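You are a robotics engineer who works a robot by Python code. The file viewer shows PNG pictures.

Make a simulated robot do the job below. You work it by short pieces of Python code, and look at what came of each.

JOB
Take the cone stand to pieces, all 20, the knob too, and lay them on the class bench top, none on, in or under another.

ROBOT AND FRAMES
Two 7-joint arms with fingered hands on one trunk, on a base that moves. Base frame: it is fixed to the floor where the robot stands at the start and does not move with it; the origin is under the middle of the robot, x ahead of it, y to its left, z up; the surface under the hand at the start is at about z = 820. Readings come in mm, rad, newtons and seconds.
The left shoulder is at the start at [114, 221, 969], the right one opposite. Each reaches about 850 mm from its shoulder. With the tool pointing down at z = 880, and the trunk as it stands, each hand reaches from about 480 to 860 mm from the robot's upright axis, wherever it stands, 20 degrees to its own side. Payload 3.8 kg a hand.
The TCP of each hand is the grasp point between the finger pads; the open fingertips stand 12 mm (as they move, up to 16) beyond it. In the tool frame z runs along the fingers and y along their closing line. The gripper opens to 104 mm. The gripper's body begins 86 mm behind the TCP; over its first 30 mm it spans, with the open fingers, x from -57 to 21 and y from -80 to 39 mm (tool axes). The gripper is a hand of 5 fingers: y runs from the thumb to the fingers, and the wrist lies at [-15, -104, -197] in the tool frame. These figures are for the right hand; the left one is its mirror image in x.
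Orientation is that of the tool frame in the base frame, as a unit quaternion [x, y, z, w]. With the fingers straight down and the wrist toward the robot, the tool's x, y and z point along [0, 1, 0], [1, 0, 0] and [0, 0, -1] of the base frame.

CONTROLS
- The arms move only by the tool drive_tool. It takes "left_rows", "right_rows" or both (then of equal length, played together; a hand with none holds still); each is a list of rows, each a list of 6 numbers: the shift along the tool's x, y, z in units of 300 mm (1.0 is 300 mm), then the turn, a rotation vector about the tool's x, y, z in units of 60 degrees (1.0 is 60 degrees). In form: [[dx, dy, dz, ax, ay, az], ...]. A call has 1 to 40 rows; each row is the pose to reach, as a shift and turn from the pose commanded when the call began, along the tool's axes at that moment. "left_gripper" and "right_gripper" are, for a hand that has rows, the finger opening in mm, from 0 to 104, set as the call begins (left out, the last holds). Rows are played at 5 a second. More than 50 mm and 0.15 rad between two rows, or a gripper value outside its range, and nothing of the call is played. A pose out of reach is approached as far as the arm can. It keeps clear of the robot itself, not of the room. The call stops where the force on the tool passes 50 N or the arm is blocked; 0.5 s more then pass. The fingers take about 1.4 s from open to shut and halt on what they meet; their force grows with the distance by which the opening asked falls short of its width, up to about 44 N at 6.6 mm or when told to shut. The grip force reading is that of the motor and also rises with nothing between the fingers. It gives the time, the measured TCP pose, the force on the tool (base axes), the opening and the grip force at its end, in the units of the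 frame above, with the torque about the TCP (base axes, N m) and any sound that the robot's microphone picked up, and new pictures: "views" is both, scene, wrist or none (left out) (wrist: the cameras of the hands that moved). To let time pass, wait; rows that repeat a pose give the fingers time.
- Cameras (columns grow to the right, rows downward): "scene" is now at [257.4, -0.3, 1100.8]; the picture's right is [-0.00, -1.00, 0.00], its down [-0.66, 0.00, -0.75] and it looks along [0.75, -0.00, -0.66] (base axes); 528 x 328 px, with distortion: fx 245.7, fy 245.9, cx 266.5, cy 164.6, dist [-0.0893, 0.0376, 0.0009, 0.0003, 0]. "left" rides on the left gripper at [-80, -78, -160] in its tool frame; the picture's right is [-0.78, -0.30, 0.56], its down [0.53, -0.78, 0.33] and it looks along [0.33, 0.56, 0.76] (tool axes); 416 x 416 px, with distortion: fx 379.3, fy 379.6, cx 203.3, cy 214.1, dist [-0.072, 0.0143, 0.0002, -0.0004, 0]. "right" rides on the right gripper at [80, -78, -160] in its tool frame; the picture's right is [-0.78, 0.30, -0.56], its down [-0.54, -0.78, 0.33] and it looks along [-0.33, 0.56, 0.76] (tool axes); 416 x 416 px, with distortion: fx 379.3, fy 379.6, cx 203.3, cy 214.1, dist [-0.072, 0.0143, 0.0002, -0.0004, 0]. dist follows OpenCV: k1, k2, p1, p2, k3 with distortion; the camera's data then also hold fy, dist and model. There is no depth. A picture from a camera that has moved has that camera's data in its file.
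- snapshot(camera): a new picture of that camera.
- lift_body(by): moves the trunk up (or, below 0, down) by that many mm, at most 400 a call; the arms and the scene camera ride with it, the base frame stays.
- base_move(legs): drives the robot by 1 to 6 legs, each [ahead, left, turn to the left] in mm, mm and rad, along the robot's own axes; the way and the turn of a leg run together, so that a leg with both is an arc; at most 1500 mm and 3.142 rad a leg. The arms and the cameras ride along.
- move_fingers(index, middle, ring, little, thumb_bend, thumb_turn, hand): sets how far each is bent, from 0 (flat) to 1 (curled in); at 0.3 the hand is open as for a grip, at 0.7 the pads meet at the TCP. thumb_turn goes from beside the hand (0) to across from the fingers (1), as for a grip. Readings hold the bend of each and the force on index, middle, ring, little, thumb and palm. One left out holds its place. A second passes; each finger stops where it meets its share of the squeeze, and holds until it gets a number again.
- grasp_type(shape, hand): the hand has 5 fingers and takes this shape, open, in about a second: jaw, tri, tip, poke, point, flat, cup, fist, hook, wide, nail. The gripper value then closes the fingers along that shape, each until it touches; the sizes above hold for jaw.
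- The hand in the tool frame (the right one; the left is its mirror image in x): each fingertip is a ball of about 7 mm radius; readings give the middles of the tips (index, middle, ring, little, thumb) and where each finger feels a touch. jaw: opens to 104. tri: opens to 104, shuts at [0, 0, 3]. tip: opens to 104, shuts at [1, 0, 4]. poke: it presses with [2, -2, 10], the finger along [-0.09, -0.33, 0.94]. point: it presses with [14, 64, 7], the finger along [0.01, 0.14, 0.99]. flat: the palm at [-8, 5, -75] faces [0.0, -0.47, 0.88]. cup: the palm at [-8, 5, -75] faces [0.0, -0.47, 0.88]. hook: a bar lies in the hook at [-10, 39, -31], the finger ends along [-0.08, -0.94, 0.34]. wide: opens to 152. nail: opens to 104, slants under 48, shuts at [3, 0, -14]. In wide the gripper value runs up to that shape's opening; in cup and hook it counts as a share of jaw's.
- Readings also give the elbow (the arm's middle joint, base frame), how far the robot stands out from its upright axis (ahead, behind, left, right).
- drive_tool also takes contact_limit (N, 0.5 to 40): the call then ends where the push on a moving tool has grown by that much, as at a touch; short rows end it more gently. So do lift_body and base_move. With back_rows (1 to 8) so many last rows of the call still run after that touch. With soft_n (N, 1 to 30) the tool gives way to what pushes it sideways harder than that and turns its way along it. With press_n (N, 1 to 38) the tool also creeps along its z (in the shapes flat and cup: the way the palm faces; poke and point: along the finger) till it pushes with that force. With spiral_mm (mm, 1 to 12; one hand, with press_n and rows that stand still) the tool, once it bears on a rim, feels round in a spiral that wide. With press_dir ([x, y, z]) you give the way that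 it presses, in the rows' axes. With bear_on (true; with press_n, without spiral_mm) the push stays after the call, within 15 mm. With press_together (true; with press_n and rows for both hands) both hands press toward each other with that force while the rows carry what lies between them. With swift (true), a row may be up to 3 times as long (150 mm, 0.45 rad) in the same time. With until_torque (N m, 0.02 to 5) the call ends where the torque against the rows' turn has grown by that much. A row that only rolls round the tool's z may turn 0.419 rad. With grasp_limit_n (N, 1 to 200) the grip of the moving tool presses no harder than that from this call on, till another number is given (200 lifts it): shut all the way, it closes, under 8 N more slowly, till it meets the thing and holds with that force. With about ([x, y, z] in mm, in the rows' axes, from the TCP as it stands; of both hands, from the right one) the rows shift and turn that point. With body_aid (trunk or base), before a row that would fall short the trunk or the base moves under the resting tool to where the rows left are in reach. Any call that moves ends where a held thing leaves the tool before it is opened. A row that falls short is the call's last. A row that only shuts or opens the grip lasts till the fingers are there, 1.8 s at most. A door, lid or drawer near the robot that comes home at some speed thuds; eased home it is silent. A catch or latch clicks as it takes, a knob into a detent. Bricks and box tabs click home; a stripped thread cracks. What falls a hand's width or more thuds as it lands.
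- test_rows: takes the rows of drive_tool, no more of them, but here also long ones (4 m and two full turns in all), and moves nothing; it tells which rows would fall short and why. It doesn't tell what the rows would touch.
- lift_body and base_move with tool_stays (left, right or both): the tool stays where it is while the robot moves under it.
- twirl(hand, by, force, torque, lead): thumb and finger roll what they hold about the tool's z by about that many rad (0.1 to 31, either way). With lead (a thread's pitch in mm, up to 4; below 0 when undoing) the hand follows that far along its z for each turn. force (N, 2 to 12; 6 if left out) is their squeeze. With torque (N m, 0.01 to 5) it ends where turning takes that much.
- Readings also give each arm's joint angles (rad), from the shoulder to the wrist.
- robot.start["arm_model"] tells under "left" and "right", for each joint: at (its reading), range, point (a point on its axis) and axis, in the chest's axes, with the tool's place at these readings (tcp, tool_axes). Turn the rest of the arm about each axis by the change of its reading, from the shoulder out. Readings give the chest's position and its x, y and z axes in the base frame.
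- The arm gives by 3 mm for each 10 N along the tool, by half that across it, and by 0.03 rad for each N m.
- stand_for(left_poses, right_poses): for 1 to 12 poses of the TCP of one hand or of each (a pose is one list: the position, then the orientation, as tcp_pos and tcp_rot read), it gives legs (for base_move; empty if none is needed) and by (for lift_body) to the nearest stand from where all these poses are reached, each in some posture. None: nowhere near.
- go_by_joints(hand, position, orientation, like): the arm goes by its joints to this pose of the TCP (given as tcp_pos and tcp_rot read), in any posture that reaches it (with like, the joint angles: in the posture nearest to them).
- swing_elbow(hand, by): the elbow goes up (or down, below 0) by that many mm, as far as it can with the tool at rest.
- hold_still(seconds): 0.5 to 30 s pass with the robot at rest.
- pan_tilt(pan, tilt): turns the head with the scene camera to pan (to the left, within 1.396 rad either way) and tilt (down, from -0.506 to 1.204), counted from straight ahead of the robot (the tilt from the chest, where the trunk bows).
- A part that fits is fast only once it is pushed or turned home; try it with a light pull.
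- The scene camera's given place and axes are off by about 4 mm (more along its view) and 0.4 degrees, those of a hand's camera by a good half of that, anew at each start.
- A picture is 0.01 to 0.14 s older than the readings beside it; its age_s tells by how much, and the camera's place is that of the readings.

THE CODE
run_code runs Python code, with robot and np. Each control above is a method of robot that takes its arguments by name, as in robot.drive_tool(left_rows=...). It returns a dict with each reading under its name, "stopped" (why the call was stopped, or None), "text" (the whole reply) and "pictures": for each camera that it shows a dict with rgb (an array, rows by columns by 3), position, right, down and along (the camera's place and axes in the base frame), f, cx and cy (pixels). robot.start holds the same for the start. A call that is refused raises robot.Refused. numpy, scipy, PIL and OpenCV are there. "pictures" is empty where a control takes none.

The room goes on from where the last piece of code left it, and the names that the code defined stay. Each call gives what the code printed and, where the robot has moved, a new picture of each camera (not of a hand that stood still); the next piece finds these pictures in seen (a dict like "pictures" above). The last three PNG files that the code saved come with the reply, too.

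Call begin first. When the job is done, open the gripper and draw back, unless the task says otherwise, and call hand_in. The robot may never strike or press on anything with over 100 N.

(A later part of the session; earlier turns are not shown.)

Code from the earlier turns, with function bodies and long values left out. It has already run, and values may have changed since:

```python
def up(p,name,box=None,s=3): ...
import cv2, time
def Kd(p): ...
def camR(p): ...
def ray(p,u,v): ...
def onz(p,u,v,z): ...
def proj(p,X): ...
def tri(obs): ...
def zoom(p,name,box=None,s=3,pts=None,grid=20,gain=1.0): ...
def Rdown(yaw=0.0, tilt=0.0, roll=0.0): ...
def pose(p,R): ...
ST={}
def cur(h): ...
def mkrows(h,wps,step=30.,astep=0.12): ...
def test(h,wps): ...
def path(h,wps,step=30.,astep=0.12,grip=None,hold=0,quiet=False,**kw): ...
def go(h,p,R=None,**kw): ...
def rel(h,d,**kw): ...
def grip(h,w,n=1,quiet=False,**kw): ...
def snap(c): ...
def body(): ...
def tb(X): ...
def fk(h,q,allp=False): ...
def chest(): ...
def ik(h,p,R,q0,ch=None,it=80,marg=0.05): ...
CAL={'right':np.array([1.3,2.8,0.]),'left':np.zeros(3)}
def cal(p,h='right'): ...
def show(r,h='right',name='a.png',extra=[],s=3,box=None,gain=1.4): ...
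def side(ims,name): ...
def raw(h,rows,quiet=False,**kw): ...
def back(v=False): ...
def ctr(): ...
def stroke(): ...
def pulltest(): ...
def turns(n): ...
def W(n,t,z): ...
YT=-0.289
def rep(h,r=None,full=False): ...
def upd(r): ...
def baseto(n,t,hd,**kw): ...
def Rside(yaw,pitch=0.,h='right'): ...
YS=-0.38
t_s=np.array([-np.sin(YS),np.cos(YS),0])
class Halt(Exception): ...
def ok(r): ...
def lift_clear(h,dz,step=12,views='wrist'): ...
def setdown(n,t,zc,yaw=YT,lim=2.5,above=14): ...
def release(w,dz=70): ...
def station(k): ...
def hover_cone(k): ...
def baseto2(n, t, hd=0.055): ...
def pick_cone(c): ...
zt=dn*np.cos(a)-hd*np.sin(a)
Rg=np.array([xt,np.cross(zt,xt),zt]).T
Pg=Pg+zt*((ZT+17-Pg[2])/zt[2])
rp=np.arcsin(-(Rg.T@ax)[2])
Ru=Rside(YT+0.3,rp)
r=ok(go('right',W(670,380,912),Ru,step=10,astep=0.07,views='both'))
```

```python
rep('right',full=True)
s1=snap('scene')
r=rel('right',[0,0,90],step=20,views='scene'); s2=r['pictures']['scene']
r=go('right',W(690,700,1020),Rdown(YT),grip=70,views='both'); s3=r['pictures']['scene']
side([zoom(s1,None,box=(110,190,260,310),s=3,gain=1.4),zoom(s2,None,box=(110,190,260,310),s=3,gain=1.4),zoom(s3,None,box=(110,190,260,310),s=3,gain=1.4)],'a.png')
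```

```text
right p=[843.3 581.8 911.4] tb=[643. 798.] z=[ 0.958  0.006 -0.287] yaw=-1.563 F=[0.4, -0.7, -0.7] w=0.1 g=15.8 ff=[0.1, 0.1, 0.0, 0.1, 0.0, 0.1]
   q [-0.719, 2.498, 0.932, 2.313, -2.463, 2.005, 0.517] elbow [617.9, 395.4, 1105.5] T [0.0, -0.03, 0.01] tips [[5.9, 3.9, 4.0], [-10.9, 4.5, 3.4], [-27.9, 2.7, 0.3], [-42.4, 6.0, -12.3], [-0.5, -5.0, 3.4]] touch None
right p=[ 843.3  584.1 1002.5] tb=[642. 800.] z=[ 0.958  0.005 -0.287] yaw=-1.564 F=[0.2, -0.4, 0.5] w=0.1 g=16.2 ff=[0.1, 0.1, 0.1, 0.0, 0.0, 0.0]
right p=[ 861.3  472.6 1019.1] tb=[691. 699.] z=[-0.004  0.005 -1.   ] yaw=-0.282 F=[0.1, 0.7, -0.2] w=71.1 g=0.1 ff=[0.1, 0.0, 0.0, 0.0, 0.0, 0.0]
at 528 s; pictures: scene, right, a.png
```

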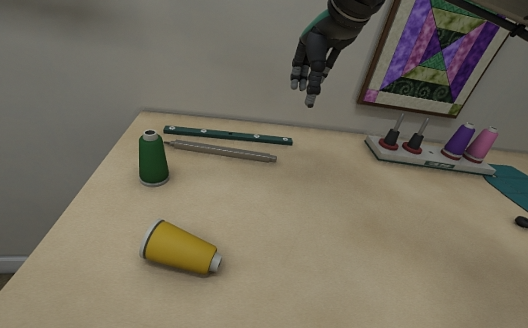

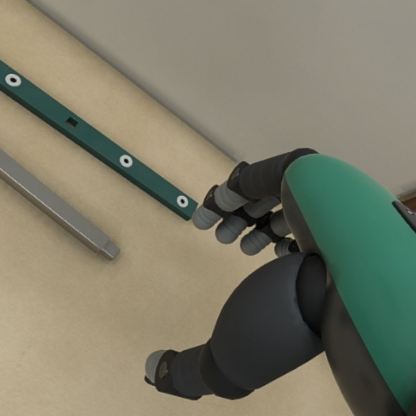

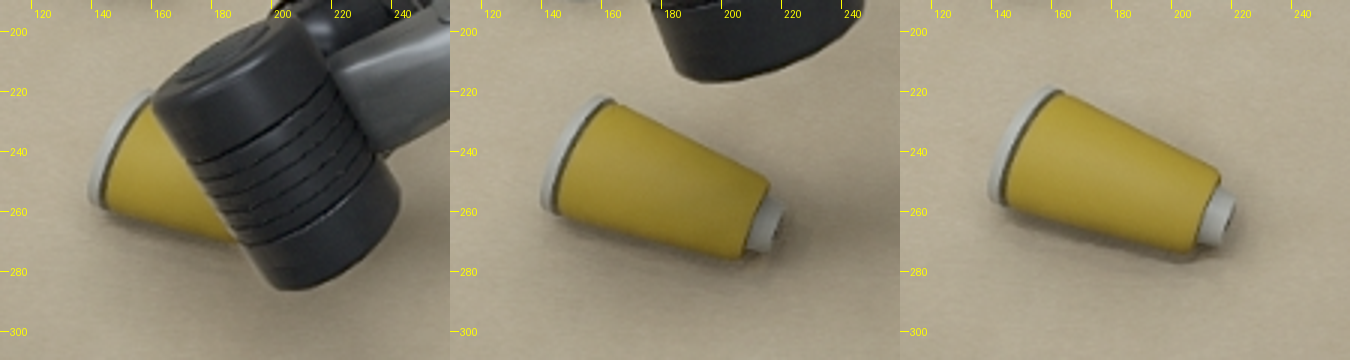

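```python
print(tb(onz(s3,150,238,846)),tb(onz(s3,219,263,835)))
r=upd(robot.grasp_type(shape='tri',hand='right'))
ok(baseto2(56,270))
r=ok(go('right',station(2)+[0,0,1000],Rdown(YS),grip=60,views='both')); rep('right',full=True)
show(r,extra=[station(2)+[0,0,955.5]],box=(60,180,280,400),s=4); Cp=r['pictures']['right']
```

```text
[508. 925. 846.] [477. 827. 835.]
base [ 44. 261.] 0.058 None
right p=[ 837.  -117.1 1000.6] tb=[836. 126.] z=[-0.003  0.005 -1.   ] yaw=-0.384 F=[-0.6, 0.2, 0.2] w=57.7 g=0.0 ff=[0.0, 0.0, 0.0, 0.0, 0.0, 0.0]
right p=[ 837.  -117.1 1000.6] tb=[836. 126.] z=[-0.003  0.005 -1.   ] yaw=-0.384 F=[-0.6, 0.2, 0.2] w=57.7 g=0.0 ff=[0.0, 0.0, 0.0, 0.0, 0.0, 0.0]
   q [-0.49, 2.332, 0.965, 1.173, -1.524, 1.241, -2.417] elbow [420.8, -161.9, 1132.9] T [0.01, -0.02, 0.03] tips [[8.8, 38.0, 4.0], [-8.3, 35.8, 4.3], [-25.2, -6.4, -54.5], [-35.5, -7.2, -62.4], [-0.3, -34.9, 2.7]] touch None
at 535 s; pictures: scene, right, left, a.png
```

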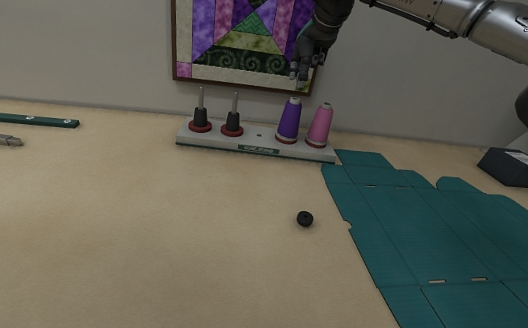

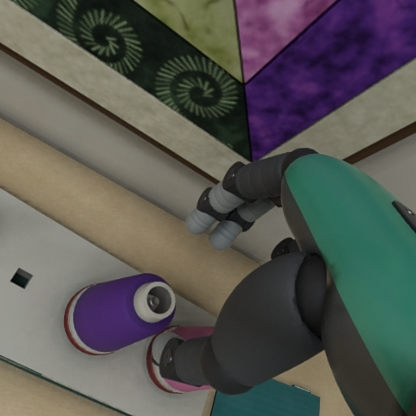

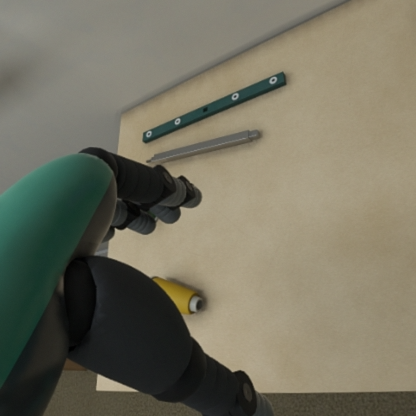

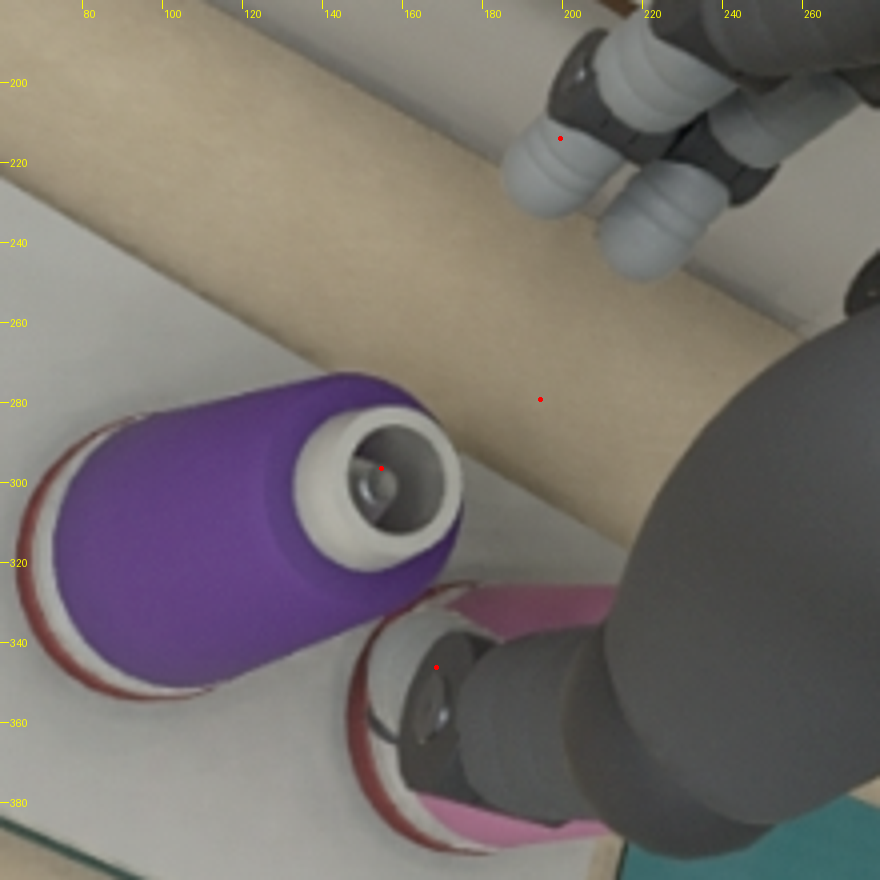

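```python
CAL['right']=np.array([0.3,0,0])
CT=np.array([[-0.776,0.297,-0.5565],[-0.535,-0.777,0.332],[-0.334,0.5555,0.7615]]).T
U_,_,V_=np.linalg.svd(CT); CT=U_@V_
def tcam(pic,h='right'):
    # picture dict with camera pose tied exactly to the present TCP reading
    p,R=cur(h); q=dict(pic); C=R@CT
    q['right'],q['down'],q['along']=C.T; q['position']=p+R@np.array([80.3,-77.8,-160.])+C@CAL[h]; return q
def show(r,h='right',name='a.png',extra=[],s=3,box=None,gain=1.4):
    p,R=cur(h); tips=p+np.array(ST[h+'_fingertips'])@R.T
    pic=r['pictures'][h] if 'pictures' in r else r
    return zoom(tcam(pic,h),name,s=s,box=box,gain=gain,pts=np.vstack([tips[[0,4]],p]+[np.array(e) for e in extra]))
c=onz(tcam(Cp),158.8,299.3,955.5); print(c,station(2))
ok(go('right',[c[0],c[1],929],Rdown(YS),step=8,contact_limit=4))
r=grip('right',0,n=4,grasp_limit_n=8,views='wrist'); rep('right',full=True); show(r,s=2)
for i in range(7):
    raw('right',[[0,0,1.2,0,0,0]]*4,quiet=True); print(i,ST['right_tcp_pos'][2],ST['right_mean force'],ST['right_width'],ST['right_finger forces'],ST['right_touch'])
    if ST['right_mean force'][2]>14: break
```

```text
[ 836.693 -119.566  955.5  ] [ 835.592 -117.614    0.   ]
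right p=[ 836.1 -118.2  929. ] tb=[835. 125.] z=[-0.004 -0.008 -1.   ] yaw=-0.373 F=[0.6, -0.2, 0.0] w=60.1 g=0.0 ff=[0.1, 0.1, 0.1, 0.0, 0.0, 0.0]
right p=[ 836.3 -118.1  929.3] tb=[835. 125.] z=[-0.003 -0.007 -1.   ] yaw=-0.373 F=[-0.6, 0.4, 0.1] w=35.8 g=5.7 ff=[2.7, 3.1, 0.0, 0.0, 5.4, 0.1]
right p=[ 836.3 -118.1  929.3] tb=[835. 125.] z=[-0.003 -0.007 -1.   ] yaw=-0.373 F=[-0.6, 0.4, 0.1] w=35.8 g=5.7 ff=[2.7, 3.1, 0.0, 0.0, 5.4, 0.1]
   q [-0.538, 2.271, 0.883, 1.309, -1.595, 1.108, -2.314] elbow [417.7, -177.5, 1113.7] T [-0.01, 0.01, -0.03] tips [[9.2, 22.9, 3.5], [-8.8, 24.3, 3.4], [-24.6, -7.2, -63.2], [-36.2, -7.1, -67.4], [-0.5, -28.2, 3.5]] touch [[6.4, 18.6, 5.0], [-7.8, 19.2, 4.7], None, None, [-1.0, -23.0, 3.7]]
0 928.9 [0.08, 0.84, 2.35] 34.9 [3.3, 4.3, 0.1, 0.0, 8.1, 0.0] [[7.1, 17.5, 3.5], [-7.7, 19.3, 4.1], None, None, [-0.9, -22.4, 3.8]]
1 928.8 [0.46, 0.98, 2.46] 35.0 [3.4, 4.4, 0.0, 0.0, 8.1, 0.1] [[6.1, 18.1, 4.0], [-8.2, 18.6, 3.9], None, None, [-0.8, -22.8, 4.5]]
2 929.2 [0.66, 0.55, 3.89] 34.8 [3.7, 4.5, 0.1, 0.1, 8.4, 0.0] [[7.0, 18.8, 5.4], [-8.3, 18.6, 3.8], None, None, [-0.8, -21.9, 5.0]]
3 929.1 [0.55, 0.29, 5.39] 34.7 [3.8, 4.9, 0.0, 0.0, 8.4, 0.0] [[7.2, 17.9, 5.3], [-7.9, 19.2, 4.1], None, None, [-0.9, -21.6, 4.2]]
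4 928.9 [0.91, 0.44, 6.47] 35.0 [4.9, 4.9, 0.0, 0.0, 8.1, 0.0] [[5.9, 18.5, 5.3], [-7.6, 21.0, 3.3], None, None, [-0.1, -22.3, 3.9]]
5 928.2 [0.94, 0.59, 9.05] 35.4 [5.2, 5.3, 0.0, 0.0, 8.6, 0.1] [[5.4, 19.5, 5.0], [-7.8, 20.0, 4.3], None, None, [-1.2, -21.9, 3.4]]
6 927.7 [-0.2, 0.76, 9.75] 35.7 [4.8, 5.1, 0.0, 0.0, 9.3, 0.0] [[6.9, 18.8, 3.4], [-8.5, 19.2, 3.8], None, None, [-1.2, -22.8, 3.6]]
at 547 s; pictures: scene, right, a.png
```

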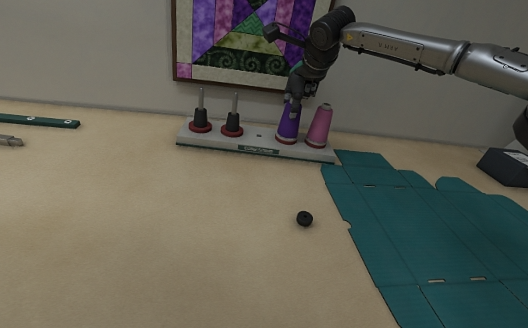

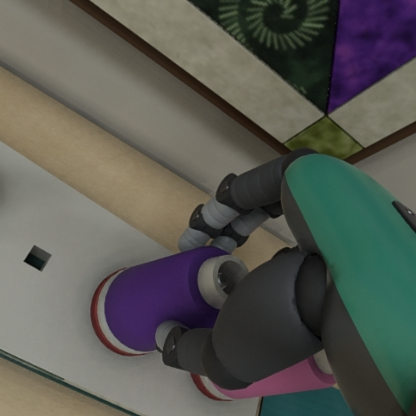

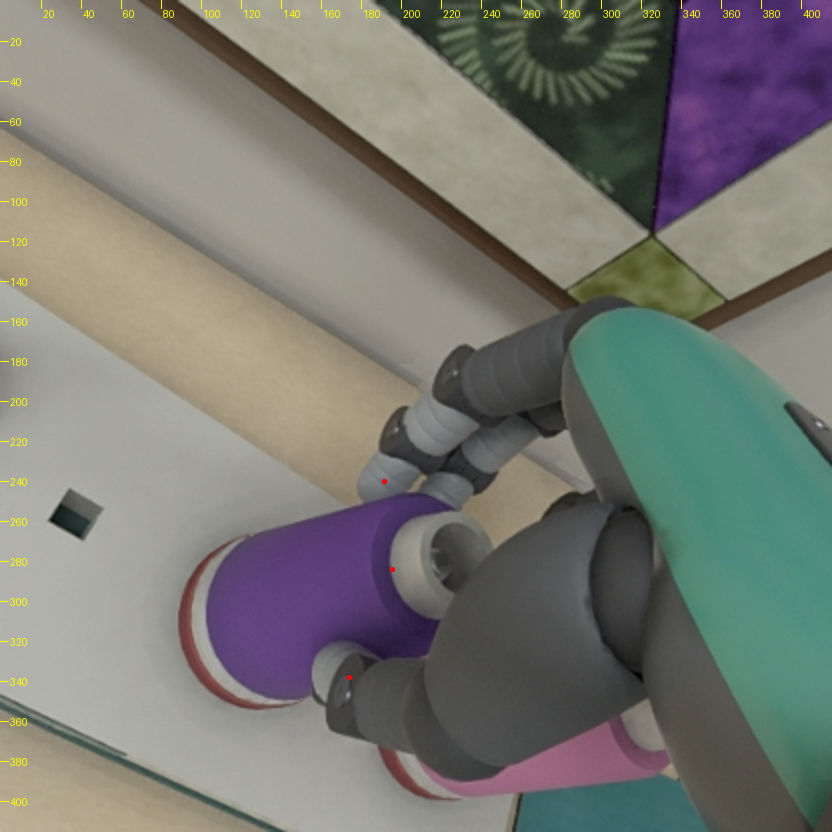

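```python
def circ3(P):
    A=2*(P[1:]-P[0]); b=(P[1:]**2).sum(1)-(P[0]**2).sum(); c=np.linalg.solve(A,b); return np.round([*c,np.linalg.norm(P[0]-c)],1)
def tric(): return circ3(np.array(ST['right_fingertips'])[[0,1,4],:2])
grip('right',52,n=2,quiet=True)
p,R=cur('right')
ok(go('right',[p[0],p[1],932]+R@np.array([-1.2,-1.0,0]),None,step=3))
ok(go('right',[*cur('right')[0][:2],926],None,step=3))
r=grip('right',31,n=5,grasp_limit_n=30); print(tric(),ST['right_fingertips'])
r=ok(rel('right',[0,0,12],step=3,contact_limit=6,hold=2,views='wrist')); print(tric(),ST['right_mean force'])
ims=[zoom(r['pictures']['right'],None,box=(80,220,260,370),s=3,gain=1.4)]
for j in range(2):
    r=ok(raw('right',[[0,0,-25*(i%2==0),0,0,0] for i in range(16)],views='wrist')); print(tric(),ST['right_fingertips'])
ims.append(zoom(r['pictures']['right'],None,box=(80,220,260,370),s=3,gain=1.4)); side(ims,'a.png')
```

```text
right p=[ 835.8 -121.2  926.3] tb=[836. 122.] z=[-0.001 -0.003 -1.   ] yaw=-0.375 F=[0.8, 0.8, 0.1] w=51.8 g=0.0 ff=[0.1, 0.0, 0.1, 0.1, 0.0, 0.0]
right p=[ 835.4 -120.7  925.2] tb=[835. 122.] z=[ 0.001 -0.004 -1.   ] yaw=-0.377 F=[-0.3, 0.2, -0.6] w=51.8 g=0.0 ff=[0.0, 0.0, 0.0, 0.0, 0.0, 0.0]
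right p=[ 835.5 -120.6  925.2] tb=[835. 123.] z=[ 0.001 -0.004 -1.   ] yaw=-0.377 F=[-0.6, 0.0, -0.1] w=34.7 g=27.4 ff=[9.7, 10.7, 0.0, 0.1, 19.9, 0.1]
[-0.4  0.  26.6] [[9.0, 24.9, 4.5], [-8.6, 25.3, 4.1], [-25.2, -5.6, -64.6], [-36.2, -6.4, -70.1], [0.9, -26.5, 3.1]]
right p=[ 834.8 -120.7  937.9] tb=[835. 122.] z=[-0.001 -0.003 -1.   ] yaw=-0.377 F=[-0.1, -0.4, -0.3] w=32.9 g=15.0 ff=[8.5, 10.3, 0.1, 0.0, 18.0, 0.0]
[-0.1 -0.  26.5] [0.24, 0.08, -0.26]
right p=[ 836.4 -121.1  937.1] tb=[836. 122.] z=[-0.001 -0.003 -1.   ] yaw=-0.377 F=[0.4, 0.7, -1.0] w=33.8 g=18.8 ff=[8.7, 10.2, 0.0, 0.0, 18.4, 0.0]
[ 0.5  0.1 26.2] [[9.0, 24.9, 4.5], [-8.9, 24.6, 4.1], [-24.5, -3.7, -66.0], [-37.3, -6.5, -71.2], [0.0, -26.1, 3.3]]
right p=[ 833.3 -120.4  936.5] tb=[833. 122.] z=[ 0.001 -0.004 -1.   ] yaw=-0.377 F=[0.7, 0.1, -0.5] w=33.8 g=18.6 ff=[8.3, 9.6, 0.0, 0.0, 17.4, 0.0]
[ 0.5  0.1 26.2] [[9.0, 24.9, 4.5], [-8.9, 24.6, 4.1], [-24.5, -3.7, -66.0], [-37.3, -6.5, -71.2], [0.0, -26.1, 3.3]]
at 563 s; pictures: scene, right, a.png
```

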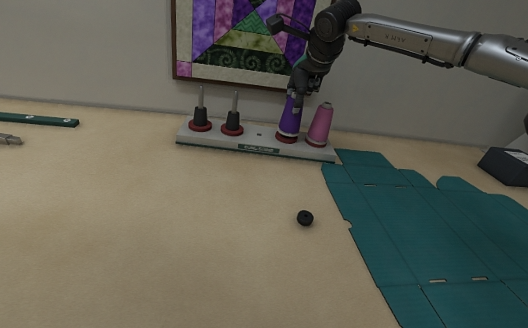

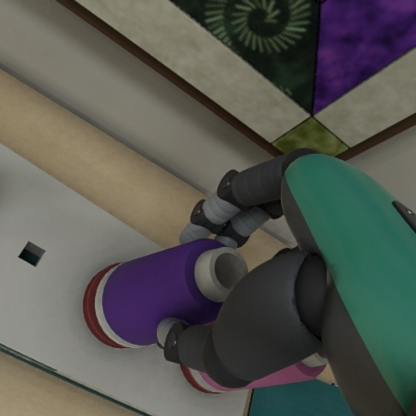

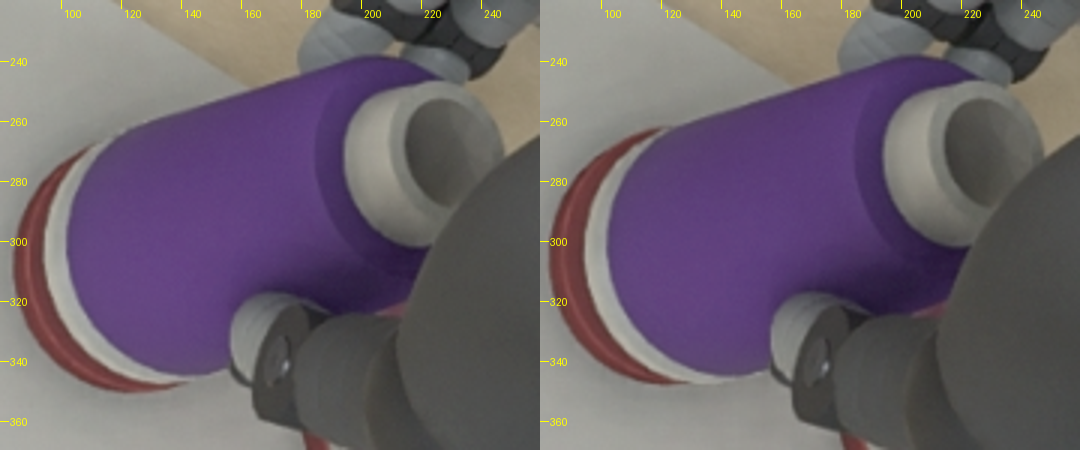

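```python
t0=time.time()
ok(rel('right',[0,0,1035-cur('right')[0][2]],step=6,contact_limit=5)); print(tric())
ok(go('right',W(725,135,1035),None,step=7)); print(tric())
r=ok(go('right',W(700,170,900),Rdown(YT),step=7,views='both')); print(tric()); show(r,s=2)
print(time.time()-t0)
```

```text
right p=[ 835.8 -120.3 1034.7] tb=[835. 123.] z=[-0.001 -0.003 -1.   ] yaw=-0.375 F=[0.0, 0.8, -0.8] w=33.8 g=19.9 ff=[8.9, 11.0, 0.1, 0.0, 18.8, 0.0]
[ 0.1  0.1 26.2]
right p=[ 732.9  -77.5 1035.4] tb=[725. 135.] z=[ 0.001 -0.004 -1.   ] yaw=-0.377 F=[0.7, 0.4, -0.3] w=34.0 g=21.7 ff=[10.4, 10.2, 0.0, 0.0, 20.2, 0.1]
[ 0.4  0.1 26.2]
right p=[721.3 -36.  899.9] tb=[702. 171.] z=[ 0.001  0.006 -1.   ] yaw=-0.291 F=[0.7, 1.2, -0.3] w=33.9 g=18.8 ff=[8.8, 10.1, 0.0, 0.0, 17.9, 0.0]
[ 2.   0.  26.2]
16.067052841186523
at 576 s; pictures: scene, right, a.png
```

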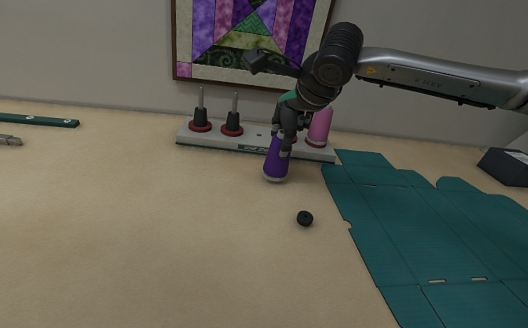

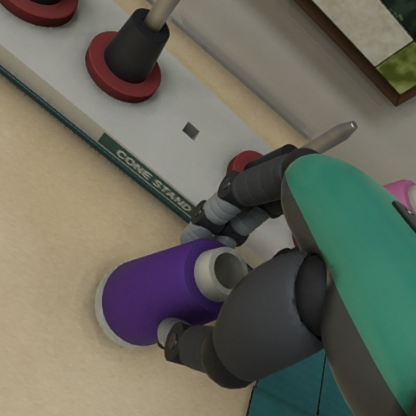

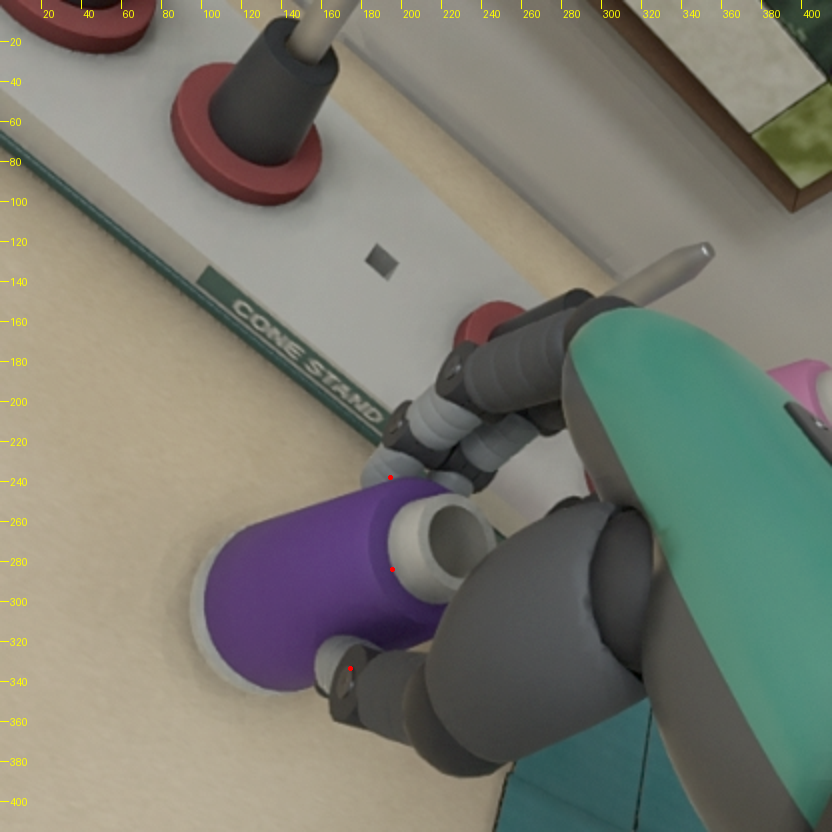

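```python
t0=time.time()
ok(go('right',W(680,200,901),None,step=7,quiet=True))
ts=ST['time_s']
r=ok(baseto(44,860,0.058,contact_limit=8)); rep('right'); print(ST['time_s']-ts)
ok(go('right',W(675,855,898),Rdown(YT),step=7))
r=rel('right',[0,0,-16],step=2,contact_limit=2.5,views='both')
zoom(r['pictures']['scene'],'a.png',box=(130,90,390,310),s=4,gain=1.3); print(time.time()-t0)
```

```text
base [ 44. 850.] 0.064 None
right p=[876.6 565.8 899.7] tb=[679. 792.] z=[ 0.001 -0.002 -1.   ] yaw=-0.285 F=[-0.2, -0.6, -1.3] w=33.7 g=16.7 ff=[7.5, 7.9, 0.1, 0.0, 15.2, 0.0]
12.0
right p=[891.1 629.9 897.2] tb=[675. 858.] z=[-0.002 -0.001 -1.   ] yaw=-0.285 F=[-0.4, -0.1, -1.7] w=34.2 g=20.2 ff=[8.2, 8.4, 0.0, 0.0, 16.1, 0.1]
right p=[890.6 628.3 888.8] tb=[675. 856.] z=[ 0.002  0.001 -1.   ] yaw=-0.285 F=[0.6, 0.2, -0.2] w=33.3 g=20.9 ff=[9.1, 10.6, 0.0, 0.1, 19.0, 0.0] STOPPED: stopped in row 8 (right hand): the force on the tool changed by as much as was asked; the commanded pose now l
30.508943557739258
at 594 s; pictures: scene, right, left, a.png
```

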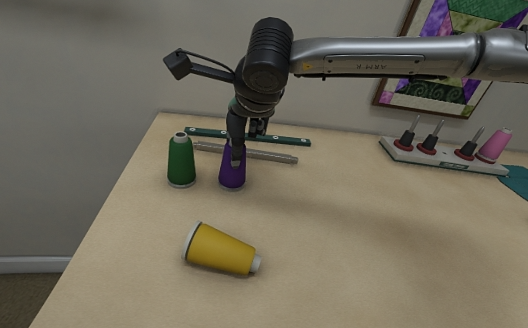

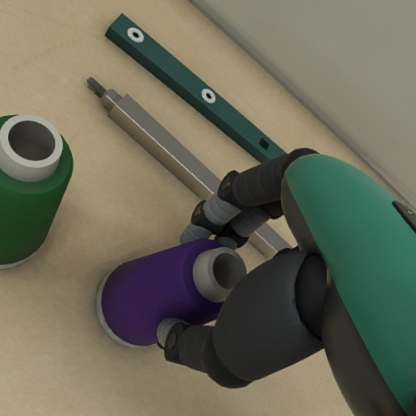

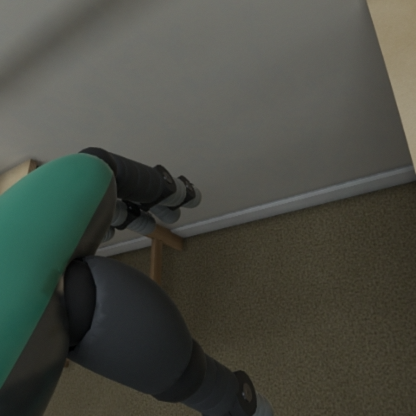

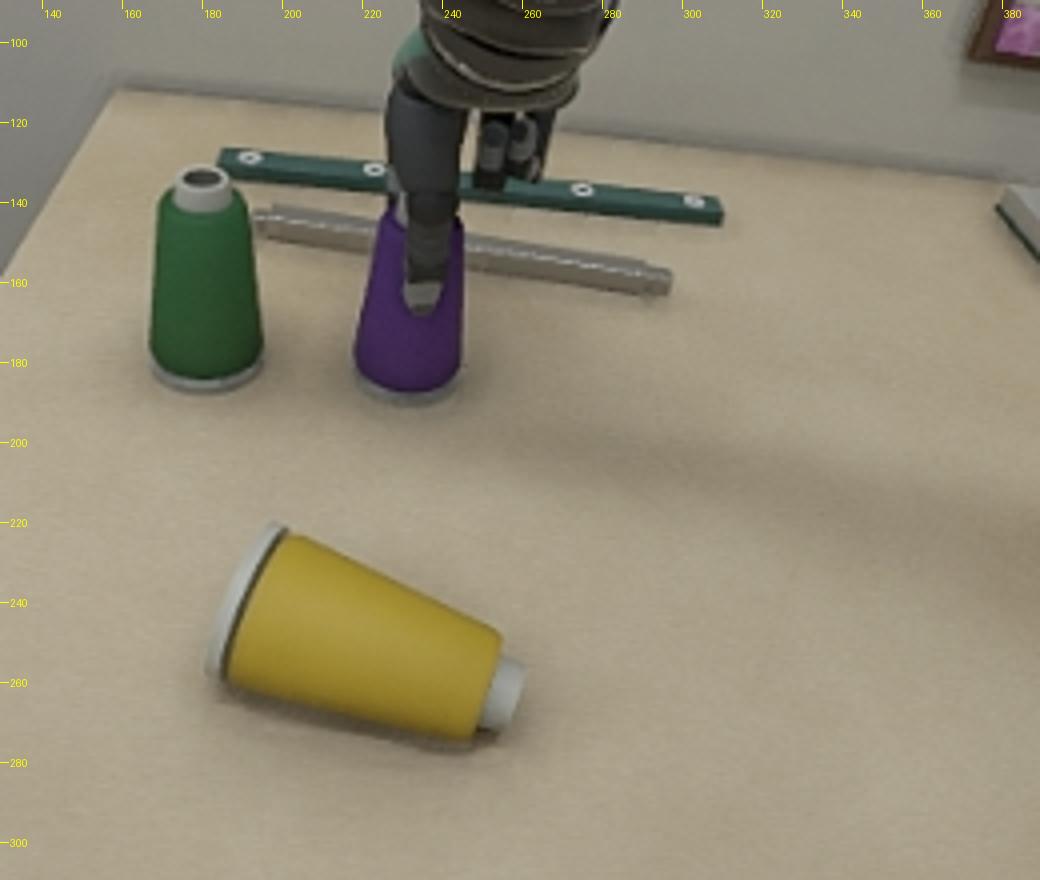

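```python
r=release(62); zoom(r['pictures']['right'],'b.png',s=1.5)
ok(go('right',W(690,780,1010),Rdown(YT),quiet=True))
baseto2(56,230)
r=ok(go('right',station(3)+[0,0,1000],Rdown(YS),grip=56,views='both')); rep('right',full=True)
show(r,extra=[station(3)+[0,0,955.5]],box=(110,250,210,350),s=8); Cp=tcam(r['pictures']['right'])
```

```text
base [ 38. 243.] 0.039 None
right p=[ 805.9 -192.2  996. ] tb=[827.  45.] z=[ 0.005  0.003 -1.   ] yaw=-0.377 F=[0.5, 0.5, 0.5] w=55.7 g=0.0 ff=[0.1, 0.0, 0.0, 0.1, 0.0, 0.0]
right p=[ 805.9 -192.2  996. ] tb=[827.  45.] z=[ 0.005  0.003 -1.   ] yaw=-0.377 F=[0.5, 0.5, 0.5] w=55.7 g=0.0 ff=[0.1, 0.0, 0.0, 0.1, 0.0, 0.0]
   q [-0.438, 2.272, 0.869, 1.15, -1.464, 1.175, -2.541] elbow [379.3, -199.5, 1132.9] T [0.03, -0.02, -0.01] tips [[9.4, 34.3, 4.0], [-9.4, 34.6, 4.3], [-24.1, -6.4, -55.5], [-36.5, -8.1, -60.9], [-0.7, -34.9, 3.2]] touch None
at 606 s; pictures: scene, right, left, b.png, a.png
```

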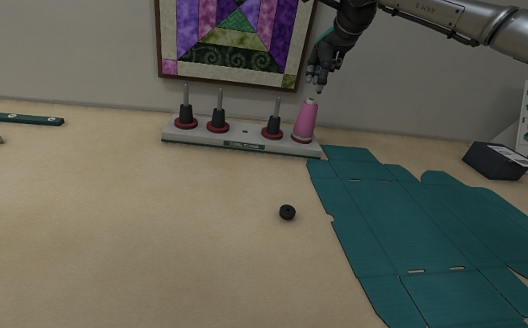

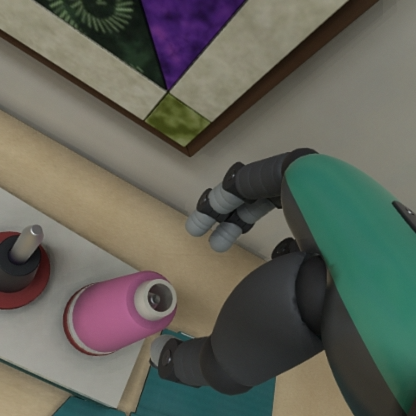

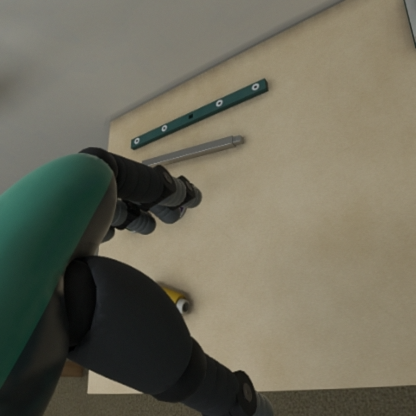

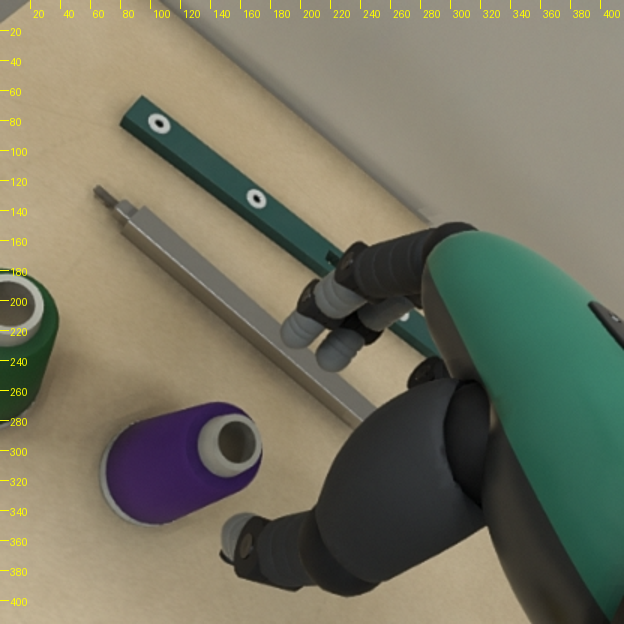

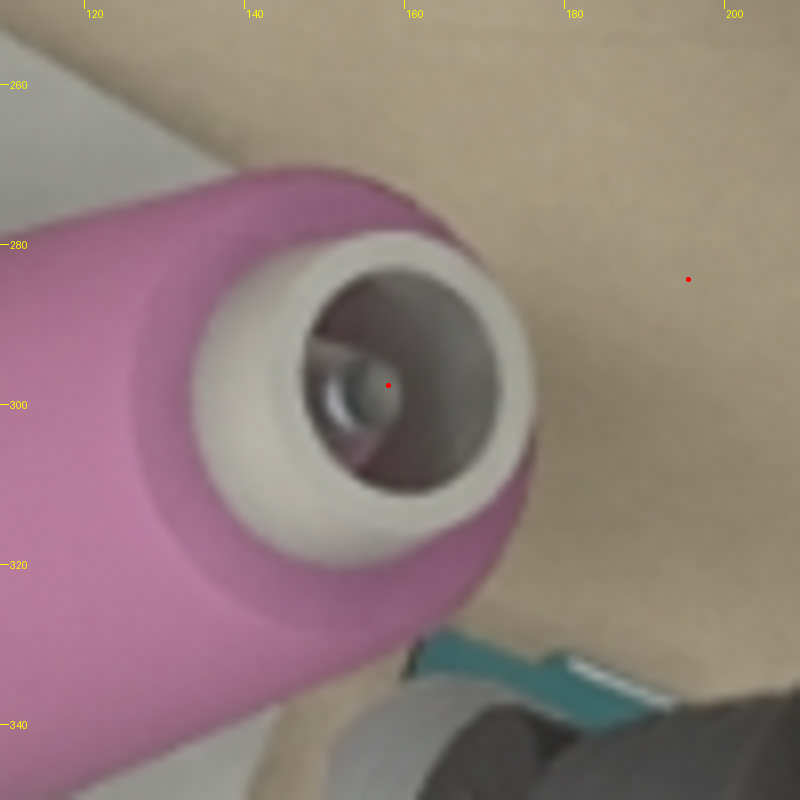

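```python
c=onz(Cp,159.8,297,955.5); print(c)
ok(go('right',[c[0],c[1],925.5],Rdown(YS),step=8,contact_limit=4))
r=grip('right',31,n=5,grasp_limit_n=30,views='wrist'); print(tric(),ST['right_fingertips'],ST['right_mean force'])
show(r,box=(80,220,260,370),s=5)
```

```text
[ 806.429 -193.002  955.5  ]
right p=[ 808.7 -194.3  928.3] tb=[831.  44.] z=[ 0.  0. -1.] yaw=-0.387 F=[0.3, 0.1, -0.1] w=55.7 g=0.0 ff=[0.1, 0.0, 0.0, 0.0, 0.0, 0.0]
right p=[ 808.7 -194.6  928. ] tb=[831.  44.] z=[ 0.003 -0.001 -1.   ] yaw=-0.387 F=[0.0, 0.2, 0.8] w=33.9 g=19.0 ff=[6.9, 7.5, 0.0, 0.1, 14.2, 0.0]
[ 0.7  0.4 26.2] [[8.9, 25.3, 4.3], [-8.8, 24.8, 4.9], [-24.7, -5.4, -65.3], [-37.2, -5.5, -69.9], [0.0, -25.8, 2.9]] [-0.3, 0.11, -0.1]
at 611 s; pictures: scene, right, a.png
```

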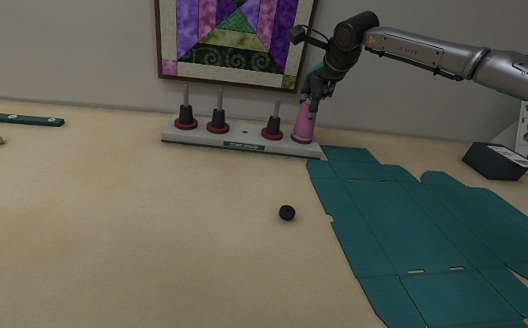

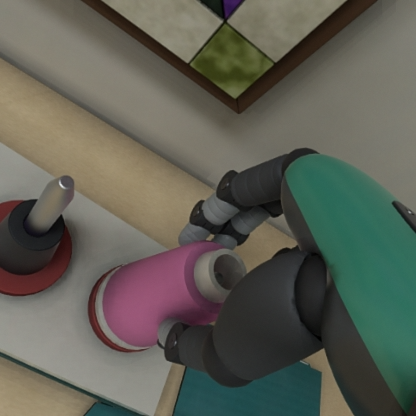

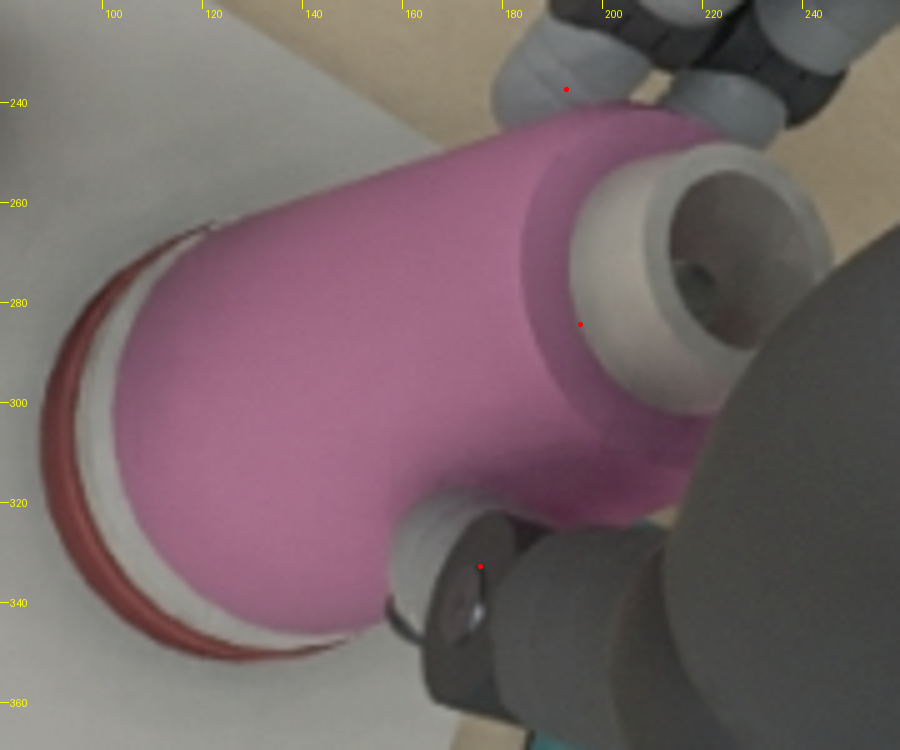

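```python
t0=time.time()
ok(rel('right',[0,0,15],step=3,contact_limit=6,quiet=True))
ok(rel('right',[0,0,1037-cur('right')[0][2]],step=6,contact_limit=5)); print(tric())
ok(go('right',W(730,100,1037),None,step=7,quiet=True))
r=ok(go('right',W(700,150,903),Rdown(YT),step=7)); print(tric())
ok(go('right',W(680,190,903),None,step=7,quiet=True))
r=ok(baseto(42,790,0.05,contact_limit=8)); rep('right')
ok(go('right',W(675,765,900),Rdown(YT),step=7))
r=rel('right',[0,0,-18],step=2,contact_limit=2.5,views='both')
zoom(r['pictures']['scene'],'a.png',box=(110,90,370,310),s=4,gain=1.3); print(time.time()-t0)
```

```text
right p=[ 806.1 -193.4 1036.6] tb=[828.  44.] z=[ 0.  0. -1.] yaw=-0.387 F=[0.3, 0.5, -0.8] w=33.9 g=18.0 ff=[8.3, 9.4, 0.0, 0.1, 17.5, 0.0]
[ 0.9 -0.1 26.2]
right p=[714.9 -53.7 901.5] tb=[701. 152.] z=[-0.003  0.    -1.   ] yaw=-0.288 F=[0.8, 0.0, -1.1] w=33.3 g=17.5 ff=[7.9, 8.6, 0.1, 0.0, 16.2, 0.0]
[-1.8 -0.1 26.4]
base [ 47. 794.] 0.036 None
right p=[870.8 510.3 903.9] tb=[689. 737.] z=[-0.001  0.002 -1.   ] yaw=-0.288 F=[-0.1, 0.4, -1.1] w=34.0 g=20.4 ff=[9.8, 10.2, 0.0, 0.0, 19.0, 0.0]
right p=[866.9 541.3 900. ] tb=[677. 766.] z=[-0.001  0.002 -1.   ] yaw=-0.288 F=[-0.2, -0.2, -1.3] w=33.8 g=19.3 ff=[8.7, 10.2, 0.0, 0.0, 18.3, 0.0]
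right p=[865.7 541.8 891.4] tb=[675. 766.] z=[-0.001  0.002 -1.   ] yaw=-0.288 F=[0.2, 0.3, -0.1] w=33.8 g=19.9 ff=[8.2, 10.5, 0.0, 0.1, 18.4, 0.1] STOPPED: stopped in row 8 (right hand): the force on the tool changed by as much as was asked; the commanded pose now l
54.71369242668152
at 642 s; pictures: scene, right, left, a.png
```

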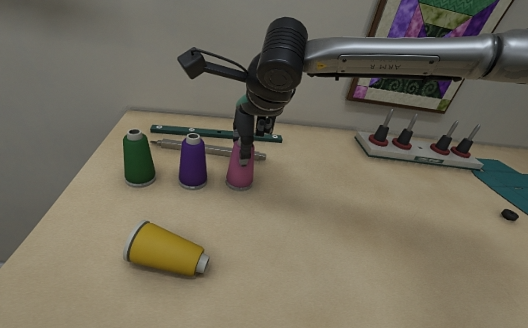

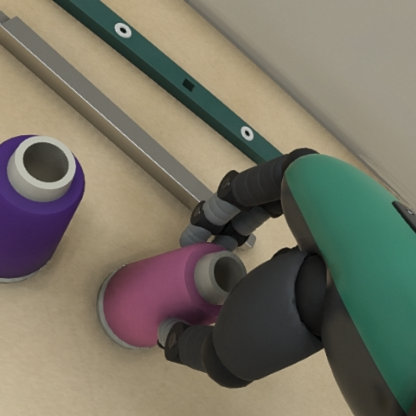

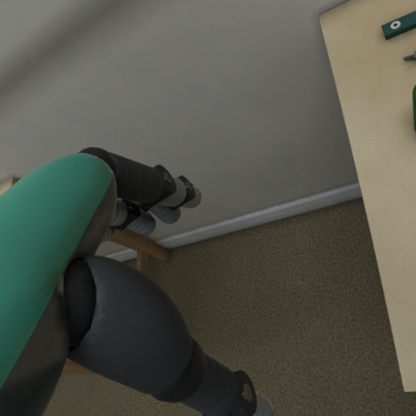

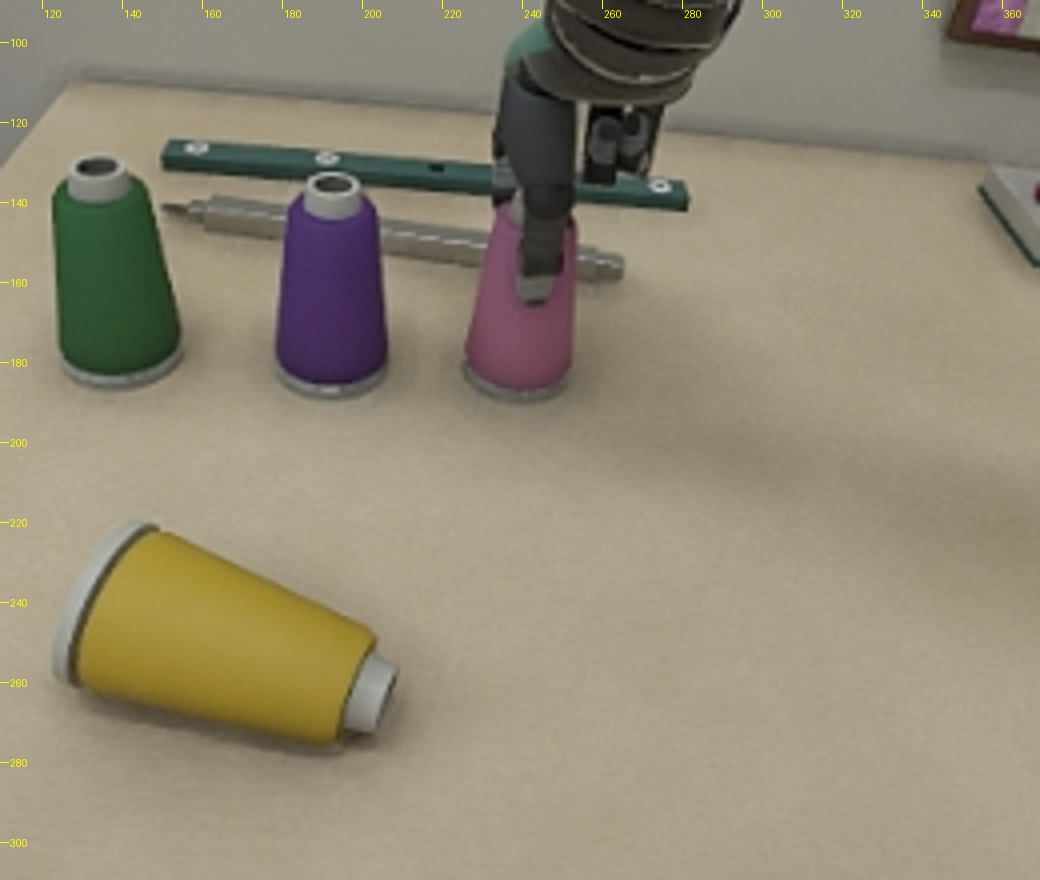

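```python
r=release(62); zoom(r['pictures']['right'],'b.png',s=1.5)
ok(go('right',W(690,700,1010),Rdown(YT),quiet=True))
baseto2(62,400); baseto(56,400,0.055)
r=ok(go('right',station(0)+[0,0,985]-25*t_s,Rdown(YS),grip=46,views='both')); Ha=tcam(r['pictures']['right'])
r=ok(go('right',station(0)+[0,0,945],Rdown(YS),step=10,views='both',contact_limit=4)); Hb=tcam(r['pictures']['right'])
side([zoom(Ha,None,box=(50,220,190,340),s=5,gain=1.6,grid=10),zoom(Hb,None,box=(80,240,220,360),s=5,gain=1.6,grid=10)],'a.png')
```

```text
base [ 54. 400.] 0.039 None
right p=[903.9  61.3 985.4] tb=[849. 316.] z=[-0.002  0.003 -1.   ] yaw=-0.374 F=[-0.5, 0.5, 0.1] w=45.8 g=0.0 ff=[0.0, 0.2, 0.0, 0.0, 0.0, 0.1]
right p=[919.9  83.  943.4] tb=[858. 342.] z=[ 0.007 -0.003 -1.   ] yaw=-0.383 F=[-0.3, 0.1, 0.4] w=45.8 g=0.0 ff=[0.0, 0.0, 0.1, 0.1, 0.0, 0.0]
at 654 s; pictures: scene, right, left, b.png, a.png
```

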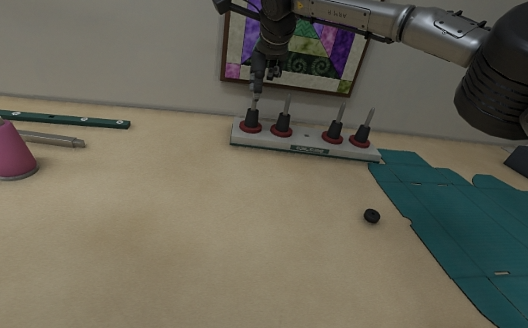

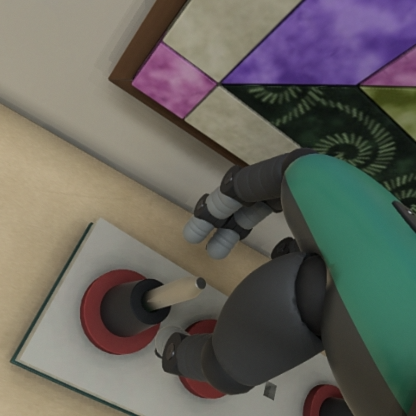

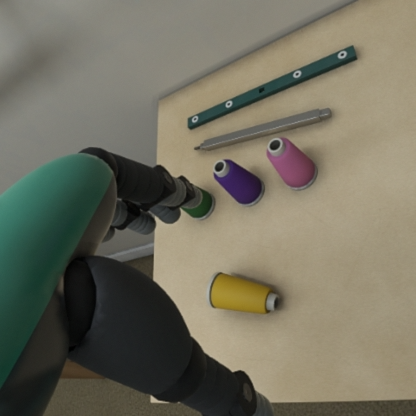

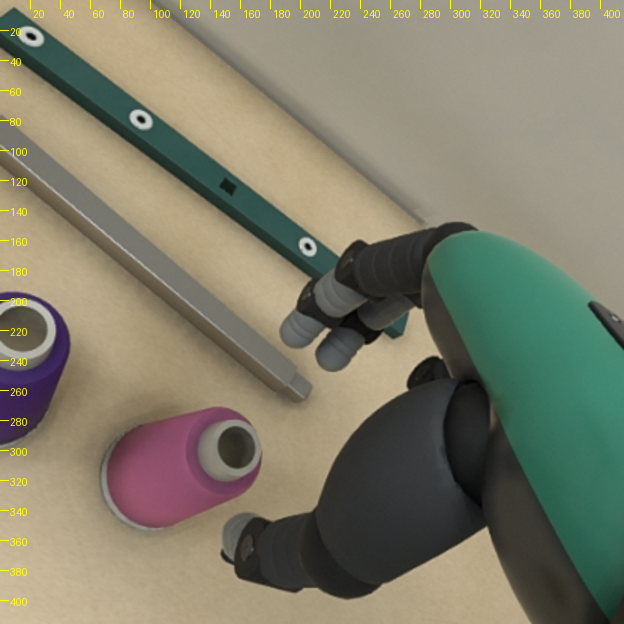

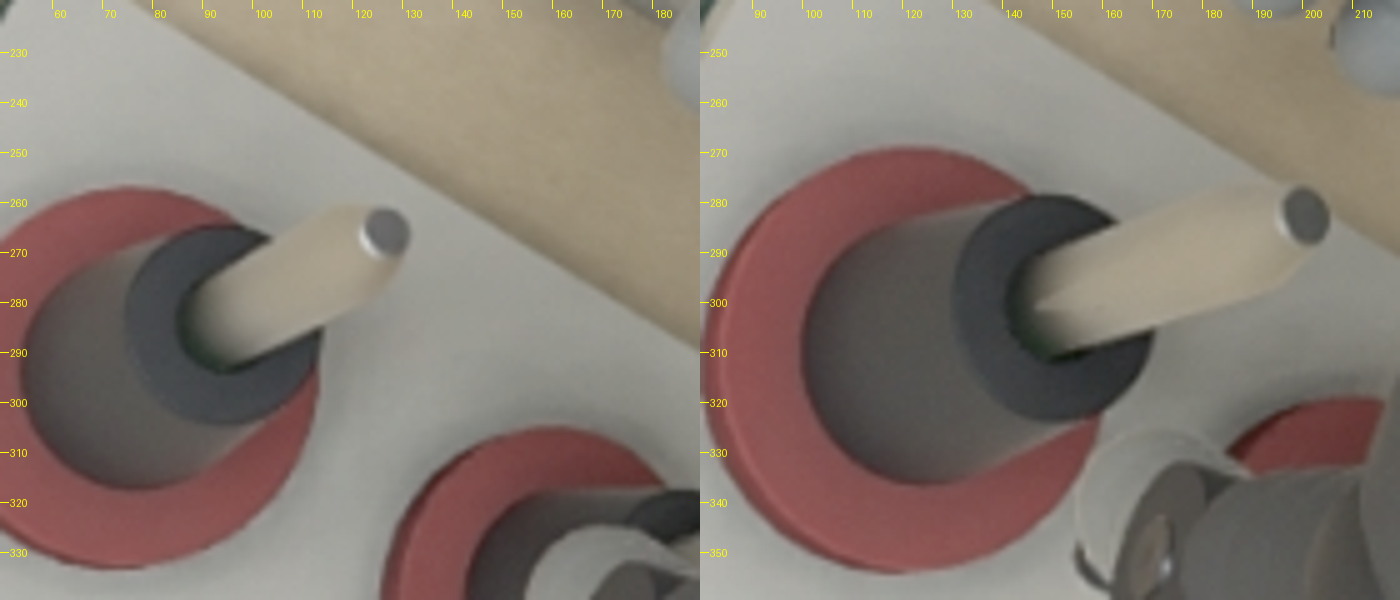

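```python
print(tri([(Ha,94.3,284.5),(Hb,150.3,301)]),tri([(Ha,126.7,266),(Hb,200.5,282.5)]))
def circ(pic,pts,z):
    P=np.array([onz(pic,u,v,z)[:2] for u,v in pts]); A=np.c_[2*P,np.ones(len(P))]; s=np.linalg.lstsq(A,(P**2).sum(1),rcond=None)[0]
    return np.array([s[0],s[1],z]),np.sqrt(s[2]+s[0]**2+s[1]**2)
print(circ(Hb,[(130,300),(148,278),(170,303),(152,324)],897),circ(Hb,[(99.7,310),(120,283.5),(124,336.5)],855),circ(Hb,[(121,268.7),(83.5,310),(119,353.7),(159.5,325)],855))
print(onz(Hb,200.5,282.5,947),station(0))
c=onz(Hb,150.3,301,897); print(c)
ok(go('right',[c[0],c[1],889],Rdown(YS),step=6,contact_limit=3))
r=grip('right',0,n=5,grasp_limit_n=6,views='wrist'); print(tric(),ST['right_fingertips'],ST['right_mean force'])
show(r,box=(120,220,260,360),s=5)
```

```text
(array([918.123,  85.392, 897.147]), [array([ 0.3, -0.9]), array([-0.3,  1. ])]) (array([918.711,  84.732, 950.371]), [array([ 0.2, -1. ]), array([-0.2,  1.2])])
(array([919.06 ,  84.982, 897.   ]), np.float64(13.473073669353413)) (array([919.961,  83.398, 855.   ]), np.float64(18.06941108947258)) (array([919.549,  83.782, 855.   ]), np.float64(28.651112653624796))
[920.241  82.342 947.   ] [916.082  83.907   0.   ]
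[918.788  85.169 897.   ]
right p=[917.4  86.7 890.4] tb=[855. 345.] z=[-0.003  0.001 -1.   ] yaw=-0.383 F=[-0.1, -0.4, 0.2] w=45.8 g=0.1 ff=[0.0, 0.1, 0.1, 0.1, 0.0, 0.0]
right p=[918.5  85.1 891.2] tb=[856. 343.] z=[-0.003  0.001 -1.   ] yaw=-0.383 F=[2.0, -2.1, 0.8] w=26.3 g=4.2 ff=[1.7, 2.7, 0.0, 0.0, 2.5, 0.0]
[-1.3 -0.3 20.7] [[8.5, 17.9, 4.1], [-8.9, 18.9, 4.3], [-24.2, -6.4, -60.5], [-35.6, -7.1, -67.6], [0.0, -21.0, 3.0]] [0.56, -0.48, 0.22]
at 660 s; pictures: scene, right, a.png
```

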